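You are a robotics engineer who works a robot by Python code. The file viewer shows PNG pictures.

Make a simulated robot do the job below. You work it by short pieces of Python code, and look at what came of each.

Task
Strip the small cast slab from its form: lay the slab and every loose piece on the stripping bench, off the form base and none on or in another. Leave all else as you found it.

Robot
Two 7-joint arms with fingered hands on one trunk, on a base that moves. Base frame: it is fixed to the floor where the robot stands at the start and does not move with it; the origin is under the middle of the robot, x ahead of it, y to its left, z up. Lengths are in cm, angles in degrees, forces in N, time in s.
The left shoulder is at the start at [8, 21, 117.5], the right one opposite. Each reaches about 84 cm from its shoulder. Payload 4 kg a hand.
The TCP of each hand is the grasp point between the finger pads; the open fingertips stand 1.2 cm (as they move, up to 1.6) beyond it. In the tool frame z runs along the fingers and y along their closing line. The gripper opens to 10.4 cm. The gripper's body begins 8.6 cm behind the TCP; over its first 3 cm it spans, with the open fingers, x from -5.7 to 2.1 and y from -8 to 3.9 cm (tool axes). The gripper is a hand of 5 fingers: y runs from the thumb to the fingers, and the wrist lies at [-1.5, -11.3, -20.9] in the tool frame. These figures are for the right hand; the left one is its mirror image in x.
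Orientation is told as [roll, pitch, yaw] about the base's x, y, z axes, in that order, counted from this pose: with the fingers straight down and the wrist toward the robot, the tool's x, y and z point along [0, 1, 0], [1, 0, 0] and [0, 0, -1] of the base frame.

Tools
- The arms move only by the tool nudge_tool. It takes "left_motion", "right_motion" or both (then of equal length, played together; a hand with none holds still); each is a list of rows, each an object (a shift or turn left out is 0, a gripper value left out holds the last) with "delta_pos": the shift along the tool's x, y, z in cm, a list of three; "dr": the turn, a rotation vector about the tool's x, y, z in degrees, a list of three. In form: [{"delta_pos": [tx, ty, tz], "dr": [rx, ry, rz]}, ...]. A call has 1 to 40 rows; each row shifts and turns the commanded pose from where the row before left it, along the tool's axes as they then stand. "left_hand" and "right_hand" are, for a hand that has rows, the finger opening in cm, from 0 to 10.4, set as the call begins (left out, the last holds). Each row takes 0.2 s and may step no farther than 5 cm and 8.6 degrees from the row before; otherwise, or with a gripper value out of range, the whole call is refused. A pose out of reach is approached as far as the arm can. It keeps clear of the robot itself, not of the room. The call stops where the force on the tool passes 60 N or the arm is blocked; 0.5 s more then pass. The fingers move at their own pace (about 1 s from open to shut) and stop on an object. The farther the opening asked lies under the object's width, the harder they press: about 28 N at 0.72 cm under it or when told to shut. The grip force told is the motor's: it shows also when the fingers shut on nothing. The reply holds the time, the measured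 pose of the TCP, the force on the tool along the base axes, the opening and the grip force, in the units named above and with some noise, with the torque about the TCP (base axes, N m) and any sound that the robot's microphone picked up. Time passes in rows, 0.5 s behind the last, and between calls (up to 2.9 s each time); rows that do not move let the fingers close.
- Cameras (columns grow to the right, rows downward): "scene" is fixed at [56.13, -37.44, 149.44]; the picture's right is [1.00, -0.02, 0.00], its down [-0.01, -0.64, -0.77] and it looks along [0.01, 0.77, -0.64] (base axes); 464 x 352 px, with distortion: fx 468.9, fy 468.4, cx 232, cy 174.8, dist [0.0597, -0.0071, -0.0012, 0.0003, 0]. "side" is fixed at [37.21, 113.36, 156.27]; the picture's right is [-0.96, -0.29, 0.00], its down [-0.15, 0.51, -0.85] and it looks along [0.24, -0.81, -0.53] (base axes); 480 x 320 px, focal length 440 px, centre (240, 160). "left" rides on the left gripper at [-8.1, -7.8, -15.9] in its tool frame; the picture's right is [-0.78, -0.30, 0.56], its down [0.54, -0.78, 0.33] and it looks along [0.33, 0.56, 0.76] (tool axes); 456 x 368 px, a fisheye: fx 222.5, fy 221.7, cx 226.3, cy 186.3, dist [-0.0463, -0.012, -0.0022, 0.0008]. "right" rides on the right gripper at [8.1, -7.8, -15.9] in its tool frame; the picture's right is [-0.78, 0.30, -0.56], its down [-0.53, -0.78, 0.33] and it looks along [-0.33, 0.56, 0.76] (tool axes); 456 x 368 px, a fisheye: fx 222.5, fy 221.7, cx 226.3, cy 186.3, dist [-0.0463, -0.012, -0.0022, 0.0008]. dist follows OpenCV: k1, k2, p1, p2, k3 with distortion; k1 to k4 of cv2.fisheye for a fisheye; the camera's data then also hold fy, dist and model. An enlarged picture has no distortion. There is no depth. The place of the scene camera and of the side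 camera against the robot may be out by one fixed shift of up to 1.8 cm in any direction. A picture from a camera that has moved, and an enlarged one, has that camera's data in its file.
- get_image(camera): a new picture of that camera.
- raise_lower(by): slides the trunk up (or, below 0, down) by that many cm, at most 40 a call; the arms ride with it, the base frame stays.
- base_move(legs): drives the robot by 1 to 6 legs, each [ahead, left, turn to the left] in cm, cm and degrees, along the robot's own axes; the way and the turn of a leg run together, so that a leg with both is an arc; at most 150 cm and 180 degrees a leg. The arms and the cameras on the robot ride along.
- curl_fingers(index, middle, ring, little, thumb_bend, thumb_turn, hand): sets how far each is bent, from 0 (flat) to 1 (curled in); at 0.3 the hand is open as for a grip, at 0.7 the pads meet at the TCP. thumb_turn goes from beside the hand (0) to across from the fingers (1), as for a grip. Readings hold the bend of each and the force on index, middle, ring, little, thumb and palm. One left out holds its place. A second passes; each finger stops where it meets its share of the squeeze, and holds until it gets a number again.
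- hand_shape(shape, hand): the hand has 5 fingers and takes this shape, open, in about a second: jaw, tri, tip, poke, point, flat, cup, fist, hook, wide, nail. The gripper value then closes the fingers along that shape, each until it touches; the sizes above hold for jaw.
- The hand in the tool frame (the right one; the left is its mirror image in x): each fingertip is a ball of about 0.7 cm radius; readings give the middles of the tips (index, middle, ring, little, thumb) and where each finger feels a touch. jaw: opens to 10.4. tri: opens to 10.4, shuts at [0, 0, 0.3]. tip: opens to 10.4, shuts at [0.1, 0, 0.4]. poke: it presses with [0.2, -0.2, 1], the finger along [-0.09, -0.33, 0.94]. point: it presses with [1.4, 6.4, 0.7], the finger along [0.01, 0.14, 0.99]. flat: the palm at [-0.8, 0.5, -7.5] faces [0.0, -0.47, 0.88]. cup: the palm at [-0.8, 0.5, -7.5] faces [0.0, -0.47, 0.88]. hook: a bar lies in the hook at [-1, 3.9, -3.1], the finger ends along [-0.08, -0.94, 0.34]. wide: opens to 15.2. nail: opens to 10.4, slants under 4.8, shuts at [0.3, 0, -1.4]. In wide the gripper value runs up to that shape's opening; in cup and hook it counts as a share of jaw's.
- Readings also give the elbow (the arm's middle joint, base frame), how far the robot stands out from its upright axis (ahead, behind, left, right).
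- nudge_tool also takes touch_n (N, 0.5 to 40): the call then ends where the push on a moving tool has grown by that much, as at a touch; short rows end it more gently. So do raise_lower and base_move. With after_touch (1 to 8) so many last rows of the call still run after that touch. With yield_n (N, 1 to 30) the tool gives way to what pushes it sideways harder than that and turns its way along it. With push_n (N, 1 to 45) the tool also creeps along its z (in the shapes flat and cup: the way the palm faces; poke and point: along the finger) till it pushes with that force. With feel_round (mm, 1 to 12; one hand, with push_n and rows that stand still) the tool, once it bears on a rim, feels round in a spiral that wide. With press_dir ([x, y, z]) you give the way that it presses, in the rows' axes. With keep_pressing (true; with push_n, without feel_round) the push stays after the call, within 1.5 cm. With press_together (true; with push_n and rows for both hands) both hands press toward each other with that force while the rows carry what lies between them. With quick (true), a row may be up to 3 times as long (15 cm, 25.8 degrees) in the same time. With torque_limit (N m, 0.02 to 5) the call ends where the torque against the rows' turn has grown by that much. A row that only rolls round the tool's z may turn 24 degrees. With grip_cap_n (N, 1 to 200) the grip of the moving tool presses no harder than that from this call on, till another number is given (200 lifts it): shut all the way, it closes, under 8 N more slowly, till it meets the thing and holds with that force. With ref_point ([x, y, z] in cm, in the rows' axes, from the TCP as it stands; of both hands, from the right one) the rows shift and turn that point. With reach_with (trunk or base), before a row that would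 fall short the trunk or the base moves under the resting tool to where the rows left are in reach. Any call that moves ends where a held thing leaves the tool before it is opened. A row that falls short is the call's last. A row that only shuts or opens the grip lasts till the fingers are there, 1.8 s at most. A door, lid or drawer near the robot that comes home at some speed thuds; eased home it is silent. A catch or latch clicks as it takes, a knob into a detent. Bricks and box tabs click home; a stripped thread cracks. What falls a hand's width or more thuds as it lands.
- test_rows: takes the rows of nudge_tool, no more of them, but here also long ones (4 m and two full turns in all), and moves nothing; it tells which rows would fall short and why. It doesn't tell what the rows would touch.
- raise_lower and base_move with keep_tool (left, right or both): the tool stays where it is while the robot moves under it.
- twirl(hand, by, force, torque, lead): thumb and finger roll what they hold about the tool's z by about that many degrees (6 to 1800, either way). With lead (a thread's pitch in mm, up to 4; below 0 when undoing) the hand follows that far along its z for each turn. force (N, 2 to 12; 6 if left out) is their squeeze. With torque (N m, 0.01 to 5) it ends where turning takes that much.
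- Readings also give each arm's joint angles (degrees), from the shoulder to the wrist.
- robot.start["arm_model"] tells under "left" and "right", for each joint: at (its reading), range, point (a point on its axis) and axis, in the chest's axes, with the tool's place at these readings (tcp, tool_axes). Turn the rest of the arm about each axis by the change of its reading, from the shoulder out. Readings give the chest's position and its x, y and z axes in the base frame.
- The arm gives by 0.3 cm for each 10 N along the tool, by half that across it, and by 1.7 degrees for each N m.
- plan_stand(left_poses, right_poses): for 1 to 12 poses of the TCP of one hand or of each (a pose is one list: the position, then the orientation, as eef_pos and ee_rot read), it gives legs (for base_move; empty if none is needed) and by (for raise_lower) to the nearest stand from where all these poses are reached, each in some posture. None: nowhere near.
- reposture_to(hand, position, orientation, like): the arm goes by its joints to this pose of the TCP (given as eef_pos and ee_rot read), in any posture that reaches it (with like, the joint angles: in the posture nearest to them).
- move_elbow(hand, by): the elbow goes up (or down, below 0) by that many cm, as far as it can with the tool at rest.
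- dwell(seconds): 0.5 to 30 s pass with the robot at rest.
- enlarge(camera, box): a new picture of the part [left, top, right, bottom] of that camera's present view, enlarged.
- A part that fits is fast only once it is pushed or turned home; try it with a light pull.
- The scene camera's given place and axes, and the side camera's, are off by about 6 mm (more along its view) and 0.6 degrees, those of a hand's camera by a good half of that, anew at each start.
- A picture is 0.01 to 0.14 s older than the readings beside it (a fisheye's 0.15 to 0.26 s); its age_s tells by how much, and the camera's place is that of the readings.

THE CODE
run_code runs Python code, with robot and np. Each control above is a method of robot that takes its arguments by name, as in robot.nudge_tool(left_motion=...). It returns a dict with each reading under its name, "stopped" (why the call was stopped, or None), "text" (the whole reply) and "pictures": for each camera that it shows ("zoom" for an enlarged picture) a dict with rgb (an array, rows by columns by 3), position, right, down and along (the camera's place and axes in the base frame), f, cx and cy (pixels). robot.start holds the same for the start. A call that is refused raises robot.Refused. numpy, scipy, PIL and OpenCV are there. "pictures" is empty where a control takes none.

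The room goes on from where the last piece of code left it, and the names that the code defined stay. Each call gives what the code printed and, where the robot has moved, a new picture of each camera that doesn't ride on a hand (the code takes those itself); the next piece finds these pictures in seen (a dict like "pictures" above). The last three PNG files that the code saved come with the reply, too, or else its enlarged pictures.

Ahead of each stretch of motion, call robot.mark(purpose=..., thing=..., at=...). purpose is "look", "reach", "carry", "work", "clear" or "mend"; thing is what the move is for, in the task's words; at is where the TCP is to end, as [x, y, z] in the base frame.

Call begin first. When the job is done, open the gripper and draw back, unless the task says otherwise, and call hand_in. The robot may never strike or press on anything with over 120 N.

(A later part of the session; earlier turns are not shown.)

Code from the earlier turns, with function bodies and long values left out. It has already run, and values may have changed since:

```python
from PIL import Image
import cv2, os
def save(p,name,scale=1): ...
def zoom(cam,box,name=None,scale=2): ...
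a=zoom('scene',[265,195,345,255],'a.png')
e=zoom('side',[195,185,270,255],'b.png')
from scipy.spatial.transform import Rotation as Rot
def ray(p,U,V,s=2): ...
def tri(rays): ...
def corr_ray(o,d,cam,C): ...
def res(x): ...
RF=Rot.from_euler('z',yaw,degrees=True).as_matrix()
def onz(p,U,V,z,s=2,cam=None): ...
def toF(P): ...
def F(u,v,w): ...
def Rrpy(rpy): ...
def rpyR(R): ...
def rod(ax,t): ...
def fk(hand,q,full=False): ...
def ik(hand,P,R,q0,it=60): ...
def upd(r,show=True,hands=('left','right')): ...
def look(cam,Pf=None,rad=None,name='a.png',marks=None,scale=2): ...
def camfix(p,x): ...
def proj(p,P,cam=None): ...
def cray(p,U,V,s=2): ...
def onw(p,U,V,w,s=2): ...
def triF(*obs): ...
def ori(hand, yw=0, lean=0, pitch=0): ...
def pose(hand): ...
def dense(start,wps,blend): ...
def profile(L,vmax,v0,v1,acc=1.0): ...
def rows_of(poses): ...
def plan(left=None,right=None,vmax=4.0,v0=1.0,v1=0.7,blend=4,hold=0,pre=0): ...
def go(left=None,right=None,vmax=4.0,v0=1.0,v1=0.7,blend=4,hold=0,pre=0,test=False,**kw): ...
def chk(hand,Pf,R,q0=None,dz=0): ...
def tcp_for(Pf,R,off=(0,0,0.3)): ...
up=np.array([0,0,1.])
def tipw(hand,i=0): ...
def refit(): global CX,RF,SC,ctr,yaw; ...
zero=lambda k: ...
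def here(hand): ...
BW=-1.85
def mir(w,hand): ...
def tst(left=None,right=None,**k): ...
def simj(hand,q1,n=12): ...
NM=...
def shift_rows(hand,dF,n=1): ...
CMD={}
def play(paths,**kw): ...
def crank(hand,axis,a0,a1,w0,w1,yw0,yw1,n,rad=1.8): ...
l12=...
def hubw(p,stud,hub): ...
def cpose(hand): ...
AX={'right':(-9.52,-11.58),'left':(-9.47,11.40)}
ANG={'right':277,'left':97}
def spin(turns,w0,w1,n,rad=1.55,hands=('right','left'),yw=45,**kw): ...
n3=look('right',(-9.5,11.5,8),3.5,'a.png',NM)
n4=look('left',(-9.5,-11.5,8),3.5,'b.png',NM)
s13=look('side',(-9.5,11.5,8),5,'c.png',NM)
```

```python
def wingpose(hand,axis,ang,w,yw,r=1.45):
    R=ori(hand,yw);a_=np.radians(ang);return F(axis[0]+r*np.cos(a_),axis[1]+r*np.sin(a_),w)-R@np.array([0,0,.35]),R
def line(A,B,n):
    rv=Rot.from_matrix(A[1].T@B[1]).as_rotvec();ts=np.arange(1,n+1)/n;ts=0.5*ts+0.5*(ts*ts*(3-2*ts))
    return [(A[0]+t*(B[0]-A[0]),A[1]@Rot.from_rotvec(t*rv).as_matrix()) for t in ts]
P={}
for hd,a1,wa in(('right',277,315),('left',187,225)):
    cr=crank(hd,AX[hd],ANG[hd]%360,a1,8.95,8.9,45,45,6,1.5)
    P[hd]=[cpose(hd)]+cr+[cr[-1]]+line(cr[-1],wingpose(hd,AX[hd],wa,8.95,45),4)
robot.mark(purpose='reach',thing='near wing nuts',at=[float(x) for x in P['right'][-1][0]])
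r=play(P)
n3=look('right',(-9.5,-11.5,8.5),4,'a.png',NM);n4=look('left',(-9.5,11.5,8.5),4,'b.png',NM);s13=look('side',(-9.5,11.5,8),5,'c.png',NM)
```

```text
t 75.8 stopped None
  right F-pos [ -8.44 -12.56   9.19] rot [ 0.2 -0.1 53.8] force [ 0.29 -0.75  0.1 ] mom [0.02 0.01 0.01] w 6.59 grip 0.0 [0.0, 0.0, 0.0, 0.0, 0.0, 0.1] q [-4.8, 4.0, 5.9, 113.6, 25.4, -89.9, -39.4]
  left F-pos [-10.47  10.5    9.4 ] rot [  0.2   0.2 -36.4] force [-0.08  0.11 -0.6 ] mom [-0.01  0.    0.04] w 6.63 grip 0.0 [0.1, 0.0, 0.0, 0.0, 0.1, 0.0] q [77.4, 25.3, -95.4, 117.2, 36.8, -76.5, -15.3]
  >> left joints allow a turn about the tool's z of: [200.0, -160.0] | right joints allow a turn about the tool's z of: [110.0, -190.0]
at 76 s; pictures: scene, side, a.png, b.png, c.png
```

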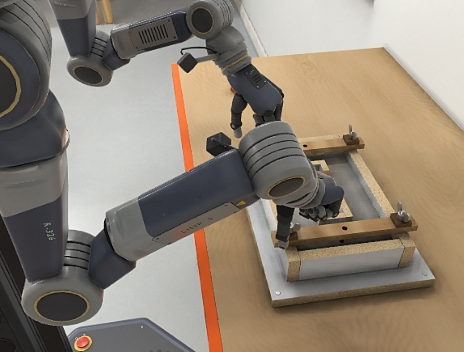

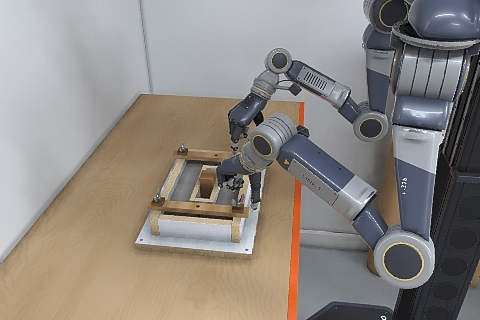

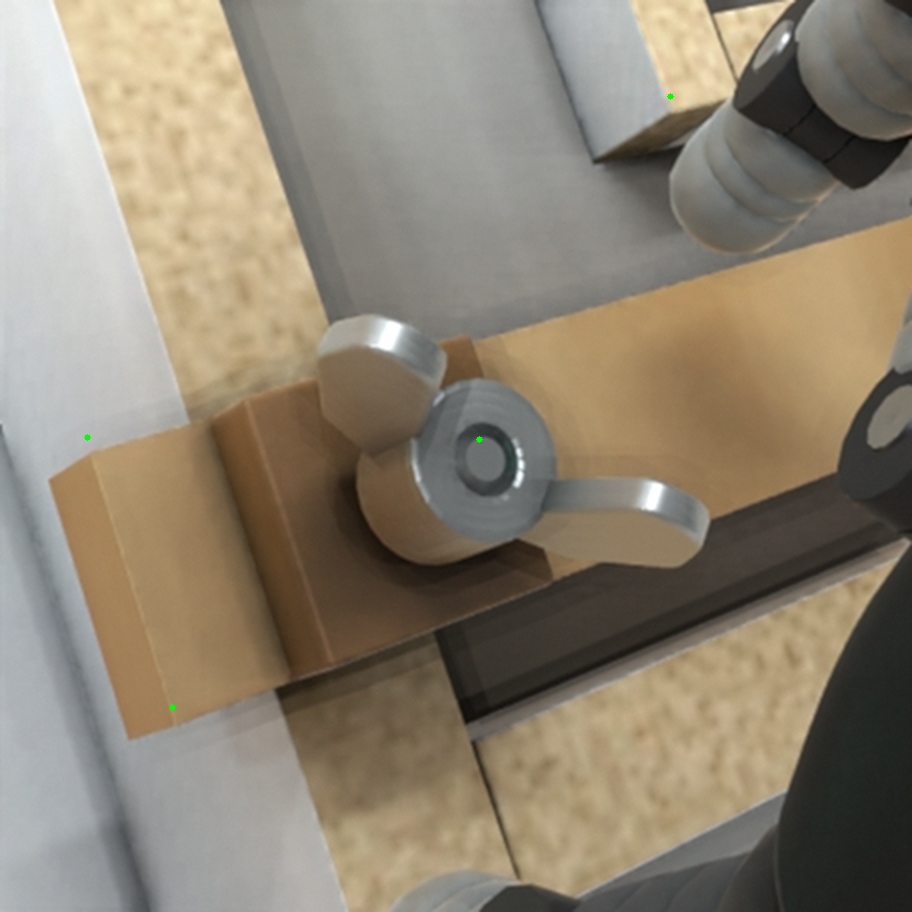

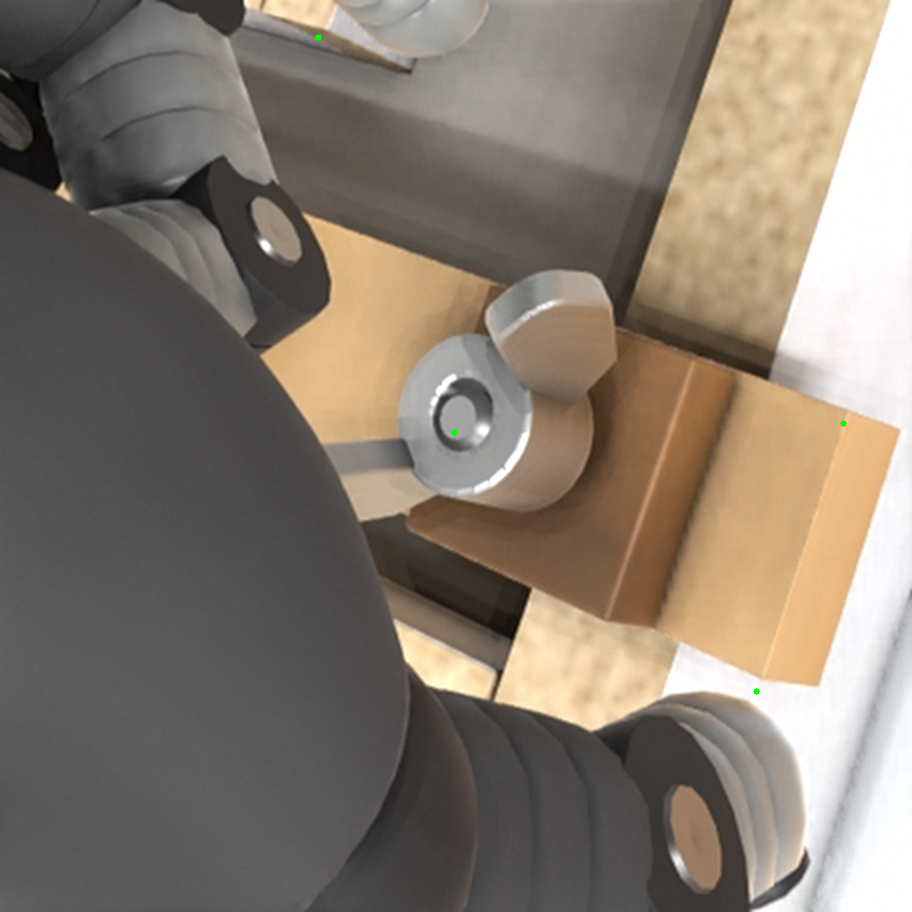

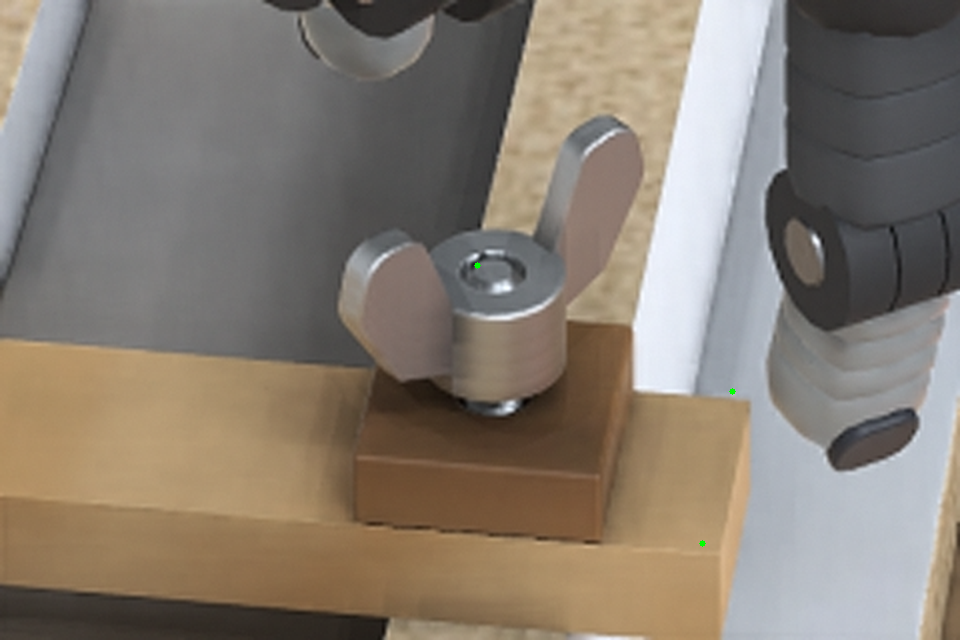

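```python
aR=onw(n3,486,459,8.62);aL=onw(n4,458,413,8.62)
wR_=onw(n3,650,489,9.8);wL_=onw(n4,545,288,9.8);print(aR,aL,wR_-aR,wL_-aL)
angR=np.degrees(np.arctan2(*(wR_-aR)[[1,0]]));angL=np.degrees(np.arctan2(*(wL_-aL)[[1,0]]));print(angR,angL)
tR=wingpose('right',aR,angR,8.95,45);tL=wingpose('left',aL,angL,8.95,45)
print(toF(tR[0])-here('right'),toF(tL[0])-here('left'))
r=play({'right':[pose('right'),tR]+[tR]*5,'left':[pose('left'),tL]+[tL]*5},left_hand=0.0,right_hand=0.0,grip_cap_n=12)
print(r['right_fingertips'],r['left_fingertips'])
n3=look('right',(-9.5,-11.5,8.5),4,'a.png',NM);n4=look('left',(-9.5,11.5,8.5),4,'b.png',NM);s13=look('side',(-9.5,11.5,8),5,'c.png',NM)
```

```text
[ -9.5  -11.71   8.62] [-9.47 11.34  8.62] [ 0.74 -0.76  1.18] [-1.27 -1.32  1.18]
-45.596897241249295 -133.80065216984417
[-0.04 -0.18  0.11] [-0.  -0.2 -0.1]
t 77.5 stopped None
  right F-pos [ -8.39 -12.72   9.21] rot [ 0.   0.3 53.8] force [0.37 0.45 0.5 ] mom [-0.01 -0.01 -0.04] w 2.39 grip 0.0 [0.0, 0.0, 0.1, 0.1, 0.0, 0.0] q [-4.7, 4.4, 5.9, 113.6, 25.0, -90.6, -39.5]
  left F-pos [-10.52  10.39   9.3 ] rot [ -0.3   0.1 -35.9] force [-0.79  0.12  0.1 ] mom [-0.03 -0.01  0.02] w 2.39 grip 0.0 [0.0, 0.1, 0.0, 0.1, 0.1, 0.0] q [78.5, 24.7, -96.6, 117.2, 36.4, -76.1, -14.9]
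  >> left joints allow a turn about the tool's z of: [200.0, -160.0] | right joints allow a turn about the tool's z of: [110.0, -190.0]
[[0.1, 1.74, 0.32], [-0.82, -0.27, -4.82], [-2.52, -0.68, -5.64], [-3.59, -0.76, -6.24], [0.09, -2.3, 0.32]] [[-0.02, 1.72, 0.39], [0.91, -0.39, -4.73], [2.55, -0.7, -5.58], [3.65, -0.75, -6.11], [-0.01, -2.24, 0.27]]
at 78 s; pictures: scene, side, a.png, b.png, c.png
```

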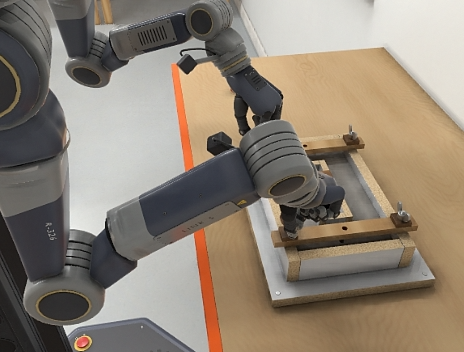

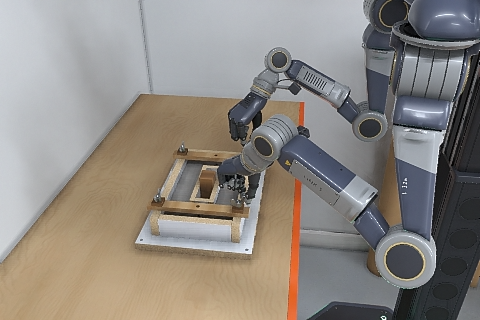

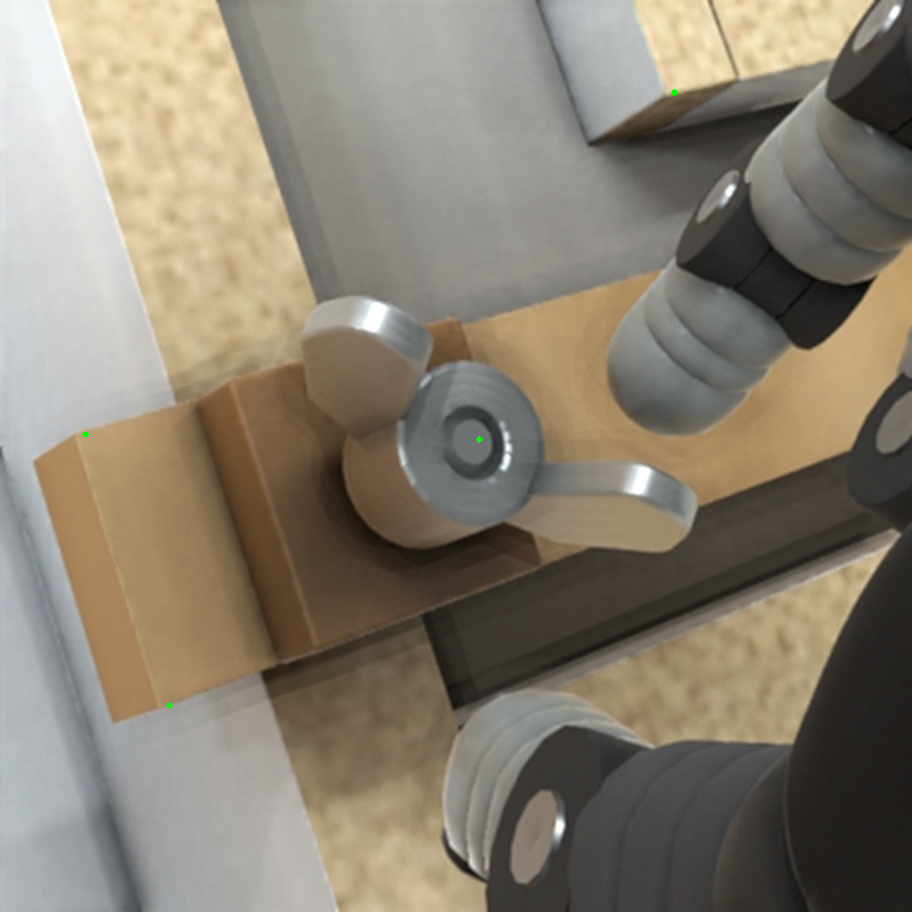

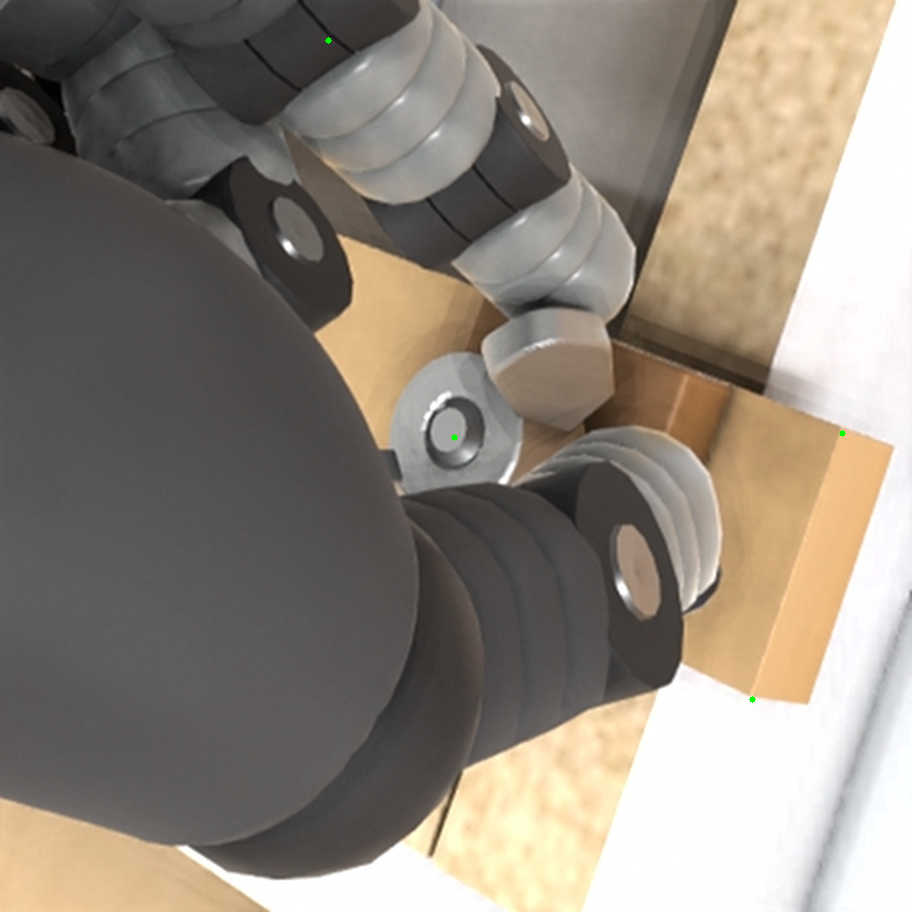

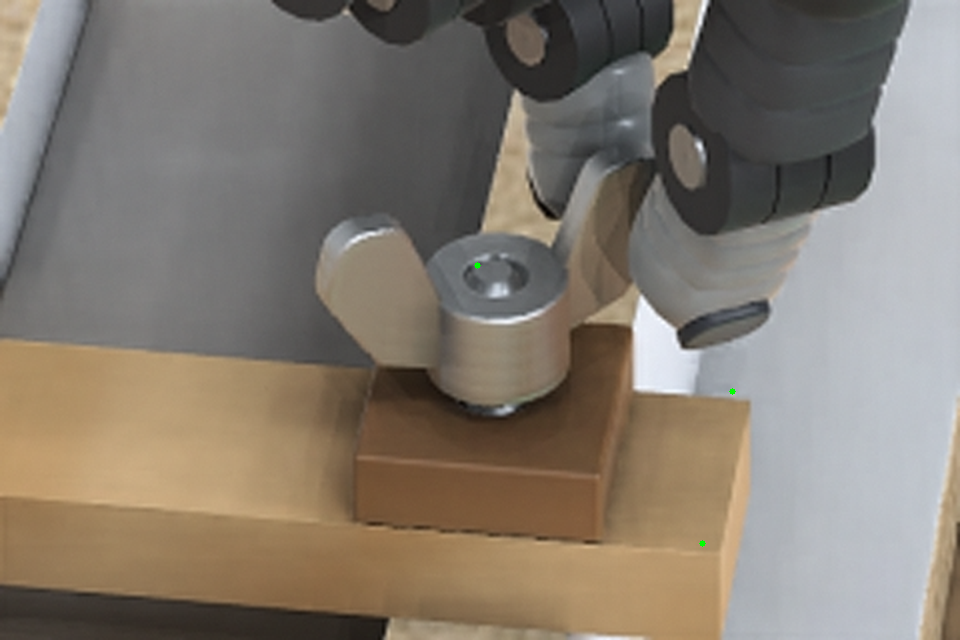

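```python
r=upd(robot.nudge_tool(left_motion=zero(1),right_motion=zero(1),left_hand=0.0,right_hand=0.0))
print(r['right_fingertips'],r['left_fingertips'])
if min(r['left_finger_force'],r['right_finger_force'])>5:
    robot.mark(purpose='work',thing='near wing nuts',at=list(F(*(here('right')+2.5*up))))
    r=go([(here('left')+2.5*up,)],[(here('right')+2.5*up,)],vmax=0.5,v0=.25,v1=.5,touch_n=4)
    CMD.clear()
n3=look('right',(-9.5,11.5,8.5),4.5,'a.png',NM);n4=look('left',(-9.5,-11.5,8.5),4.5,'b.png',NM);s13=look('side',(-9.5,11.5,9),5,'c.png',NM)
```

```text
t 78.8 stopped None
  left F-pos [-10.49  10.4    9.28] rot [ -0.3   0.  -35.9] force [0.39 0.55 1.2 ] mom [-0.04 -0.04  0.01] w 0.0 grip 11.3 [10.8, 0.0, 0.1, 0.2, 10.4, 0.0] q [78.6, 24.7, -96.6, 117.2, 36.4, -76.0, -14.9]
  right F-pos [ -8.36 -12.66   9.35] rot [ 0.   0.3 53.8] force [1.97 1.62 0.  ] mom [ 0.03  0.03 -0.06] w 0.0 grip 12.3 [12.4, 0.0, 0.1, 0.0, 10.6, 0.0] q [-4.8, 4.4, 5.9, 113.6, 25.0, -90.5, -39.5]
  >> left joints allow a turn about the tool's z of: [200.0, -160.0] | right joints allow a turn about the tool's z of: [110.0, -190.0]
[[0.16, 0.46, 0.43], [-0.93, -0.34, -5.11], [-2.48, -0.72, -5.89], [-3.61, -0.79, -6.51], [0.08, -0.91, 0.22]] [[-0.24, 0.14, 0.39], [0.88, -0.41, -5.02], [2.35, -0.68, -5.9], [3.63, -0.77, -6.51], [-0.01, -1.15, 0.3]]
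t 80.5 stopped None
  left F-pos [-10.65  10.33  11.79] rot [ -0.2   0.  -35.9] force [-0.16 -0.38 -0.3 ] mom [0.03 0.04 0.01] w 0.0 grip 12.2 [10.6, 0.0, 0.1, 0.1, 10.6, 0.1] q [71.5, 26.6, -89.0, 119.9, 38.1, -80.6, -11.6]
  right F-pos [ -8.46 -12.88  11.92] rot [ 0.   0.3 53.8] force [ 0.03 -1.12 -0.1 ] mom [-0.03  0.03 -0.01] w 0.0 grip 11.9 [11.0, 0.0, 0.0, 0.0, 10.9, 0.0] q [-4.4, 7.7, 6.0, 116.4, 25.0, -96.2, -37.5]
  >> left joints allow a turn about the tool's z of: [200.0, -160.0] | right joints allow a turn about the tool's z of: [100.0, -40.0]
at 80 s; pictures: scene, side, a.png, b.png, c.png
```

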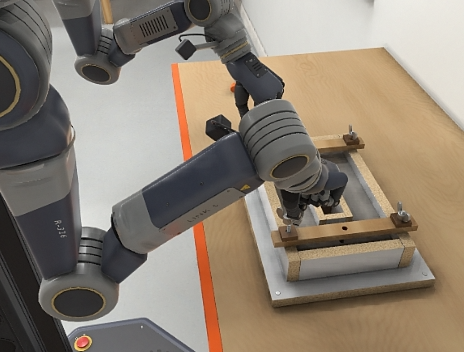

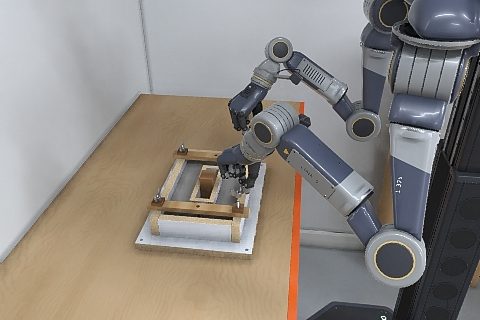

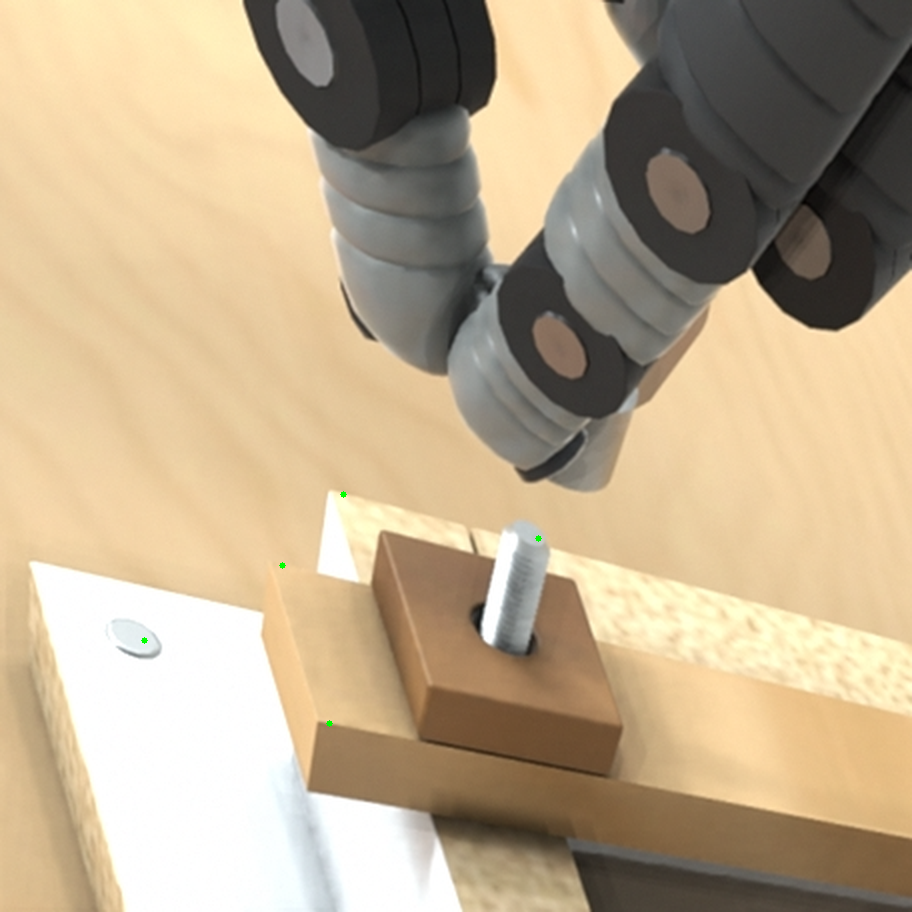

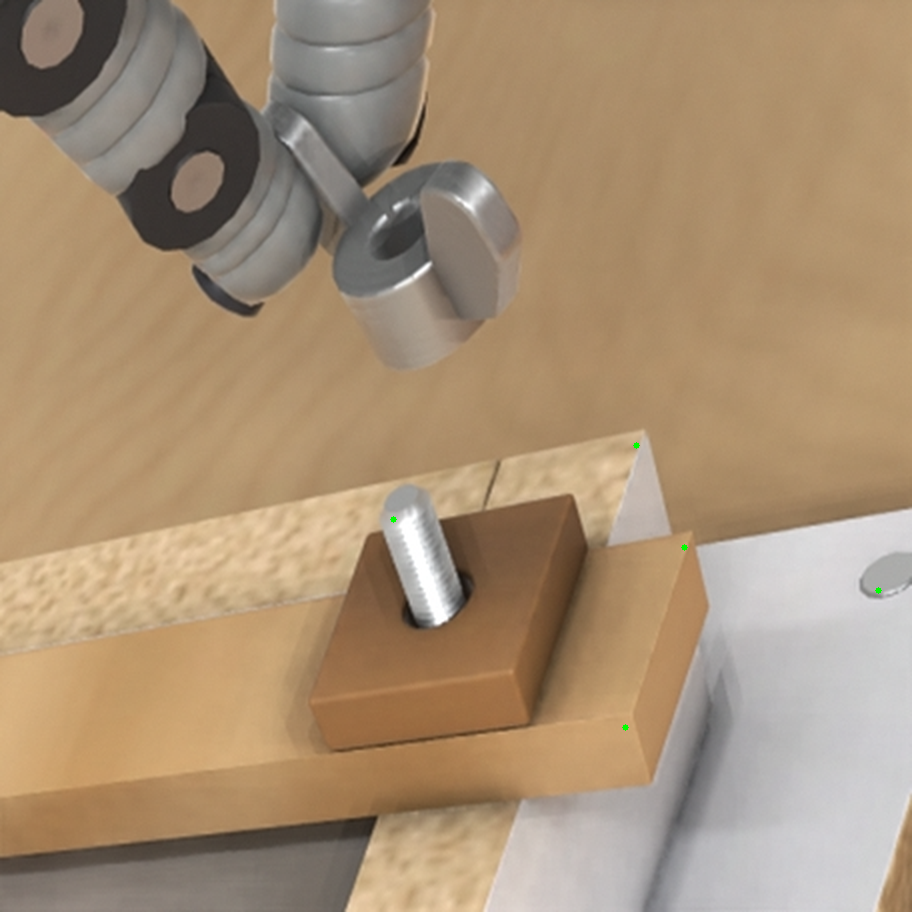

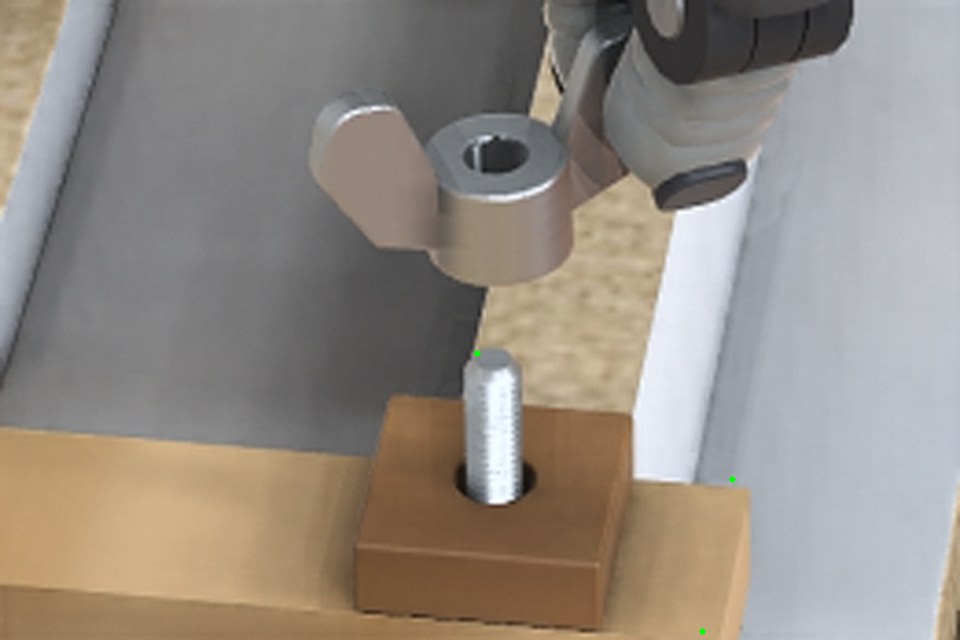

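```python
def path(hand,wps,vmax=4.0,v0=1.0,v1=0.7,blend=4,ts=None):
    at,l=dense(cpose(hand),wps,blend);return at,l
def mv(left=None,right=None,vmax=4.0,v0=1.0,v1=0.7,blend=4,pre=0,hold=0,test=False,**kw):
    D={hd:dense(cpose(hd),w,blend) for hd,w in(('left',left),('right',right)) if w}
    L=max(x[1] for x in D.values());ts=profile(L,vmax,v0,v1)
    P={hd:[at(0)]*pre+[at(t*l) for t in ts]+[at(l)]*hold for hd,(at,l) in D.items()}
    t=play(P,test=True)
    if test or 'every row' not in t:
        print('TEST',len(ts),t);return None
    return play(P,**kw)
def grip(left=None,right=None,**kw):
    m={}
    if left is not None: m.update(left_motion=zero(1),left_hand=left)
    if right is not None: m.update(right_motion=zero(1),right_hand=right)
    return upd(robot.nudge_tool(**m,**kw),hands=[h_ for h_,x in(('left',left),('right',right)) if x is not None])
def setdown(hands,d=1.2,tn=2.5):
    w={hd:[(toF(cpose(hd)[0])-d*up,)] for hd in hands}
    return mv(**w,vmax=0.3,v0=0.3,v1=0.3,touch_n=tn)
zN=BW+1.75
tR=np.array([-16.5,-26,zN]);tL=np.array([-18.5,24,zN])
robot.mark(purpose='carry',thing='near wing nuts',at=list(F(*tR)))
r=mv(left=[((-16,22,11.5),ori('left',35),6),(tL+0.45*up,ori('left',30))],right=[((-14.5,-24,11.5),ori('right',35),6),(tR+0.45*up,ori('right',30))],v1=0.5)
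n3=look('right',tR,5,'a.png');n4=look('left',tL,5,'b.png');s13=look('side',tL,6,'c.png')
```

```text
t 82.9 stopped None
  left F-pos [-18.45  23.99   0.3 ] rot [  0.   -0.2 -21.4] force [-0.42 -0.74 -0.3 ] mom [0.01 0.01 0.  ] w 0.0 grip 11.9 [10.8, 0.0, 0.1, 0.0, 10.8, 0.0] q [106.4, 63.4, -137.8, 114.5, 40.2, -28.1, 1.6]
  right F-pos [-16.43 -25.98   0.21] rot [ 0.  -0.1 39. ] force [-0.1   0.02 -0.9 ] mom [-0.01  0.01 -0.01] w 0.0 grip 12.1 [12.1, 0.1, 0.0, 0.1, 11.9, 0.0] q [11.2, -17.4, 19.3, 111.7, 37.7, -76.3, -61.4]
  >> left joints allow a turn about the tool's z of: [20.0, 0.0] | right joints allow a turn about the tool's z of: [50.0, -50.0]
at 83 s; pictures: scene, side, a.png, b.png, c.png
```

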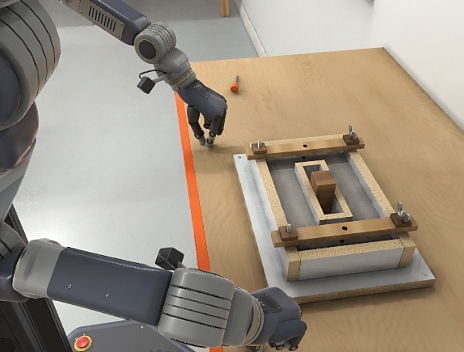

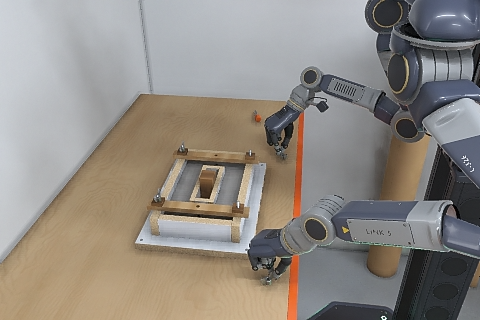

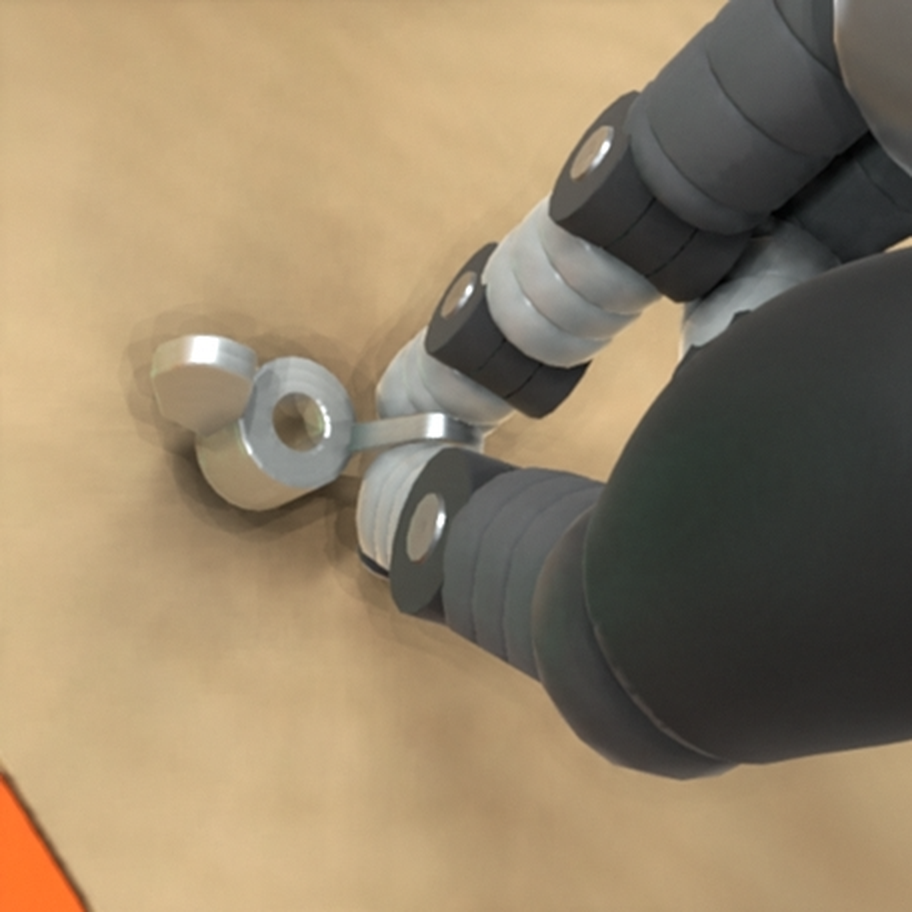

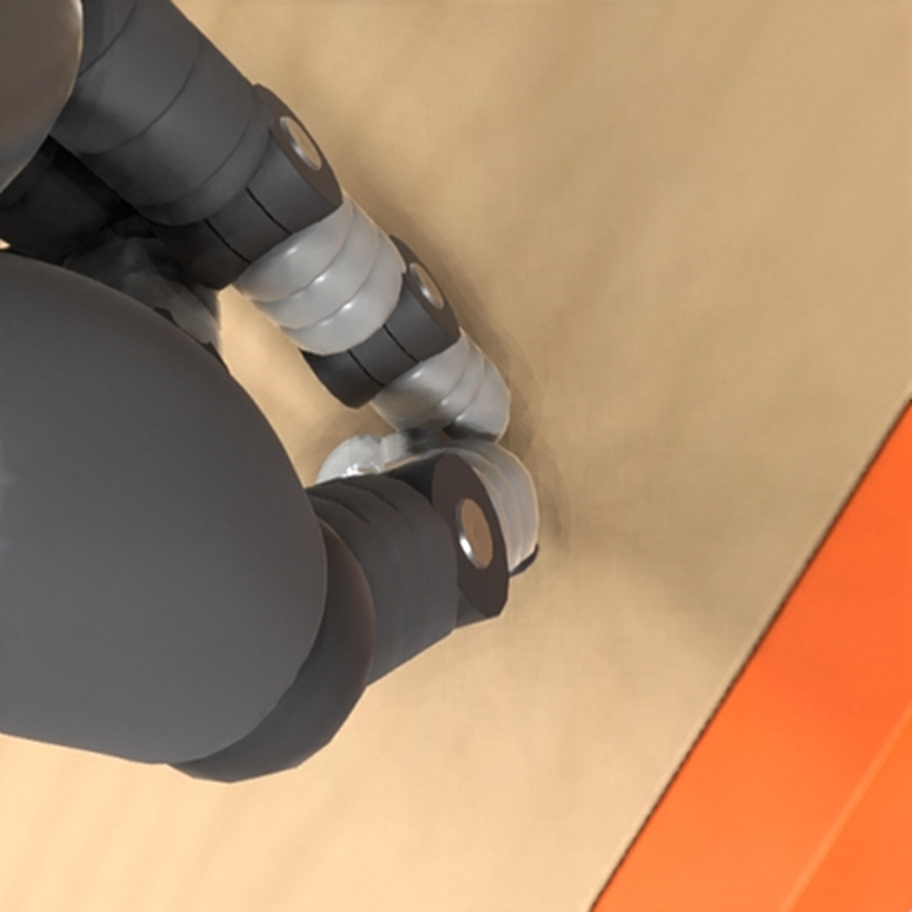

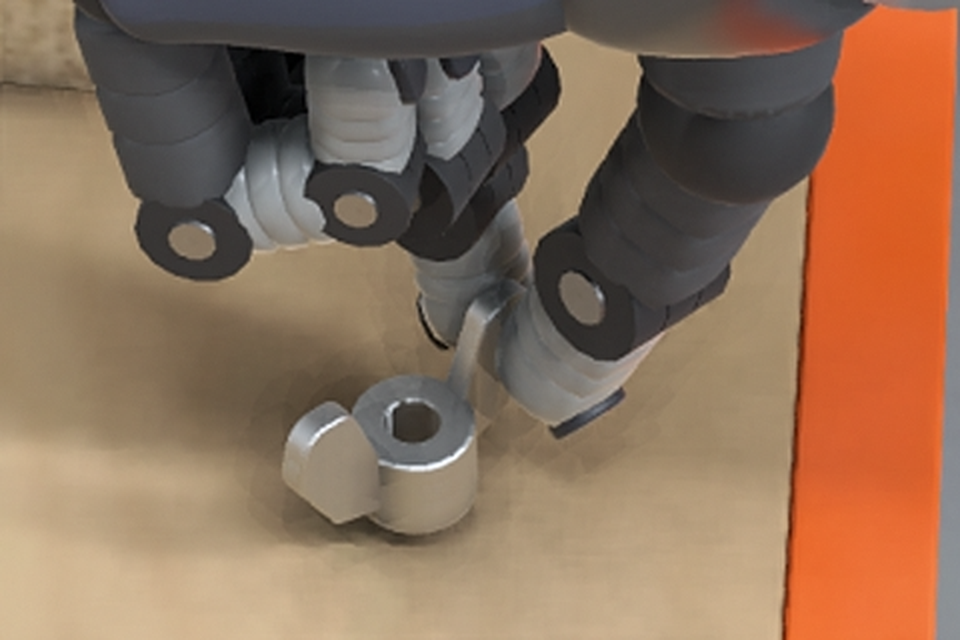

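```python
r=setdown(['left','right'],0.45,2.0)
robot.mark(purpose='clear',thing='near wing nuts',at=list(F(*(tR+3*up))))
r=grip(2.4,2.4)
a2=zoom('scene',[265,195,345,255]);e2=zoom('side',[195,185,270,255])
def pair(p,q,box,name,s=5):
    ims=[Image.fromarray(x['rgb']).crop(box).resize(((box[2]-box[0])*s,(box[3]-box[1])*s),Image.BICUBIC) for x in(p,q)]
    ims.append(Image.blend(ims[0],ims[1],0.5));o=Image.new('RGB',(ims[0].width*3,ims[0].height));[o.paste(im,(k*im.width,0)) for k,im in enumerate(ims)];o.save(name)
pair(a,a2,(25,160,215,320),'a.png',3);pair(e,e2,(220,60,330,160),'b.png',5)
look('side',tL,6,'c.png');
```

```text
t 83.8 stopped None
  left F-pos [-18.41  24.04  -0.16] rot [  0.   -0.2 -21.4] force [0.39 0.55 0.4 ] mom [-0.01 -0.02  0.03] w 0.01 grip 12.4 [11.0, 0.0, 0.0, 0.1, 11.3, 0.1] q [105.1, 64.1, -138.8, 113.9, 38.2, -26.6, 4.5]
  right F-pos [-16.39 -25.92  -0.08] rot [-0.1 -0.1 39. ] force [-0.43 -0.14 -0.3 ] mom [-0.01  0.01  0.  ] w 0.0 grip 11.4 [12.3, 0.0, 0.0, 0.0, 12.4, 0.1] q [11.2, -17.3, 19.3, 111.3, 37.8, -76.0, -61.6]
  >> left joints allow a turn about the tool's z of: [20.0, 0.0] | right joints allow a turn about the tool's z of: [40.0, -60.0]
t 85.5 stopped None
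  left F-pos [-18.41  24.03  -0.17] rot [  0.   -0.2 -21.4] force [0.14 0.28 0.6 ] mom [ 0.03  0.01 -0.01] w 2.51 grip 0.0 [0.0, 0.0, 0.0, 0.0, 0.0, 0.0] q [105.1, 64.1, -138.8, 113.9, 38.2, -26.6, 4.5]
  right F-pos [-16.39 -25.92  -0.09] rot [-0.1 -0.1 39. ] force [ 0.46 -0.27 -0.7 ] mom [0.02 0.01 0.  ] w 2.34 grip 0.2 [0.0, 0.1, 0.0, 0.1, 0.0, 0.0] q [11.2, -17.3, 19.3, 111.3, 37.8, -76.0, -61.6]
  >> left joints allow a turn about the tool's z of: [20.0, 0.0] | right joints allow a turn about the tool's z of: [40.0, -60.0]
at 86 s; pictures: scene, side, a.png, b.png, c.png
```

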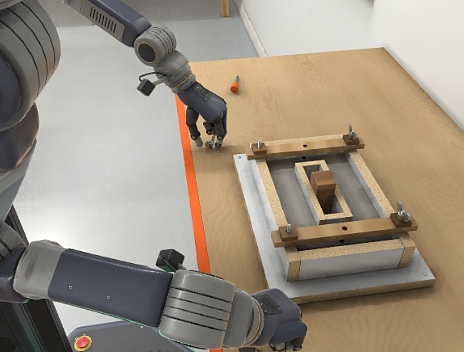

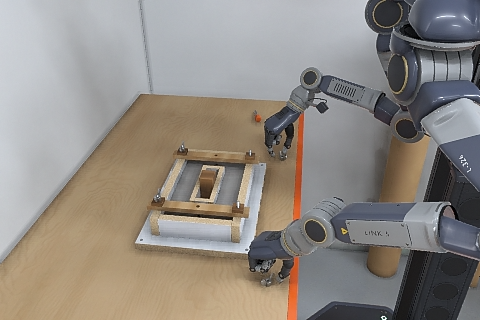

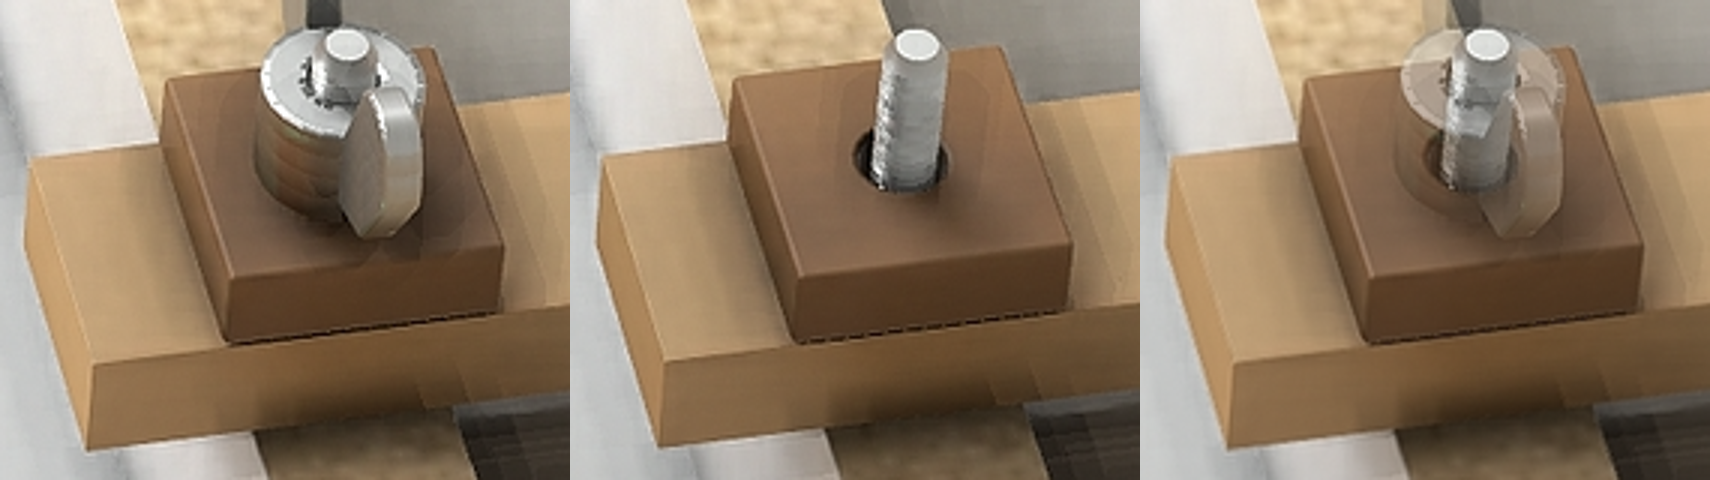

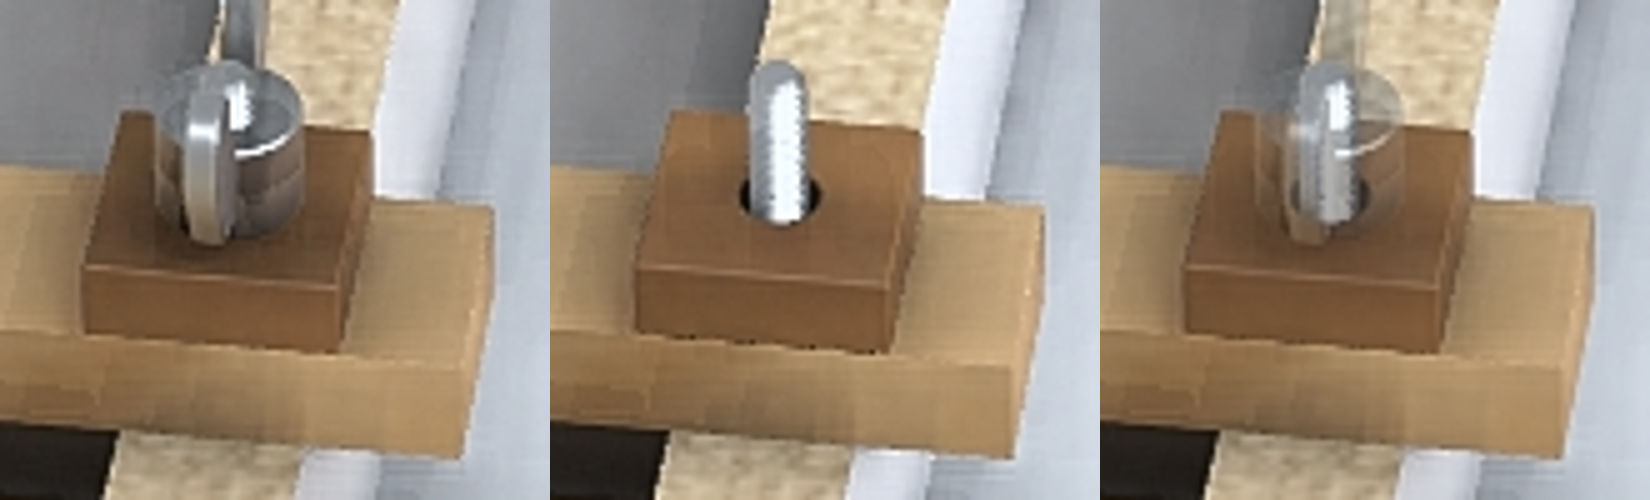

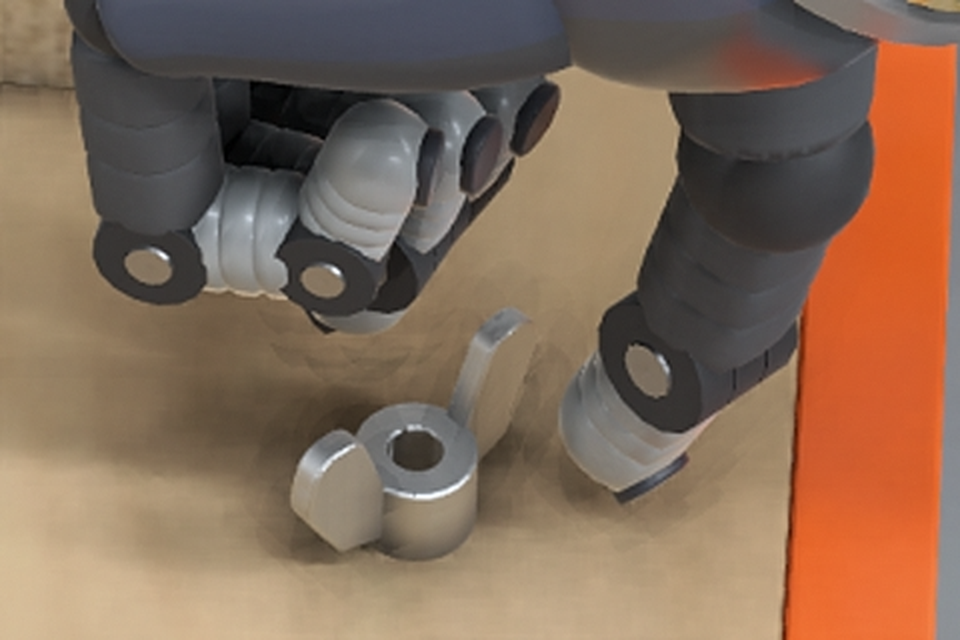

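```python
def sub(p,q,box):
    A=cv2.cvtColor(p['rgb'],cv2.COLOR_RGB2GRAY).astype(np.float32);B=cv2.cvtColor(q['rgb'],cv2.COLOR_RGB2GRAY).astype(np.float32)
    x0,y0,x1,y1=box;T=A[y0:y1,x0:x1];S=B[y0-4:y1+4,x0-4:x1+4]
    k=8;T=cv2.resize(T,None,fx=k,fy=k,interpolation=cv2.INTER_CUBIC);S=cv2.resize(S,None,fx=k,fy=k,interpolation=cv2.INTER_CUBIC)
    M=cv2.matchTemplate(S,T,cv2.TM_CCOEFF_NORMED);_,mx,_,loc=cv2.minMaxLoc(M);return np.array(loc)/k-4,round(mx,2)
for nm,bx in {'blk nl':(72,178,92,198),'blk nr':(93,243,113,262),'blk fr':(183,232,200,250),'bar nl':(27,205,47,225),'bar nr':(45,296,66,316)}.items(): print('R',nm,sub(a,a2,bx))
for nm,bx in {'blk a':(238,77,250,89),'blk b':(231,108,243,120),'blk c':(281,112,293,123),'blk d':(288,81,300,91),'bar a':(311,95,325,108),'bar b':(305,143,320,156)}.items(): print('L',nm,sub(e,e2,bx))
```

```text
R blk nl (array([-0.62, -0.5 ]), 0.95)
R blk nr (array([-0.38, -0.25]), 0.89)
R blk fr (array([-0.38, -0.38]), 0.93)
R bar nl (array([ 0.75, -1.  ]), 0.86)
R bar nr (array([ 0.5 , -0.88]), 0.97)
L blk a (array([-0.38,  0.  ]), 0.82)
L blk b (array([ 0.  , -0.38]), 0.84)
L blk c (array([ 0.12, -0.62]), 0.79)
L blk d (array([ 0.12, -0.38]), 0.98)
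L bar a (array([0.12, 0.12]), 0.93)
L bar b (array([0.12, 0.  ]), 0.97)
at 86 s; pictures: none, as the robot has not moved
```

```python
def above(hand,dz,du=0,dv=0): return toF(cpose(hand)[0])+np.array([du,dv,dz])
RbR,RbL=ori('right',90),ori('left',90)
kR=tcp_for((-9.5,-11.55,6.87),RbR,(0,0,.35));kL=tcp_for((-9.5,11.45,6.87),RbL,(0,0,.35))
robot.mark(purpose='reach',thing='near spacer blocks',at=list(F(*kR)))
r=mv(left=[(above('left',8,1,-1),None,4),(kL+[-0.5,2,5],ori('left',85),3),(kL+1.8*up,RbL)],right=[(above('right',8,1,1),None,4),(kR+[-0.5,-2,5],ori('right',85),3),(kR+1.8*up,RbR)],left_hand=3.9,right_hand=3.9)
if r: n3=look('right',(-9.5,-11.5,7.5),5,'a.png',NM);n4=look('left',(-9.5,11.5,7.5),5,'b.png',NM)
```

```text
t 88.9 stopped None
  left F-pos [-9.55 11.62  8.99] rot [  0.   -0.1 -81.2] force [ 0.31  0.05 -0.1 ] mom [-0.01 -0.03  0.01] w 3.91 grip 0.1 [0.0, 0.0, 0.1, 0.0, 0.1, 0.0] q [53.3, 79.4, -112.7, 97.7, 109.3, -45.0, -60.2]
  right F-pos [ -9.33 -11.44   8.91] rot [-0.1  0.1 98.6] force [-0.19 -0.58  0.2 ] mom [-0.03 -0.04 -0.03] w 3.7 grip 0.1 [0.0, 0.1, 0.0, 0.0, 0.1, 0.0] q [0.5, 17.0, 2.5, 97.9, 39.2, -111.2, -76.6]
  >> left joints allow a turn about the tool's z of: [150.0, -20.0] | right joints allow a turn about the tool's z of: [150.0, -150.0]
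at 89 s; pictures: scene, side, a.png, b.png
```

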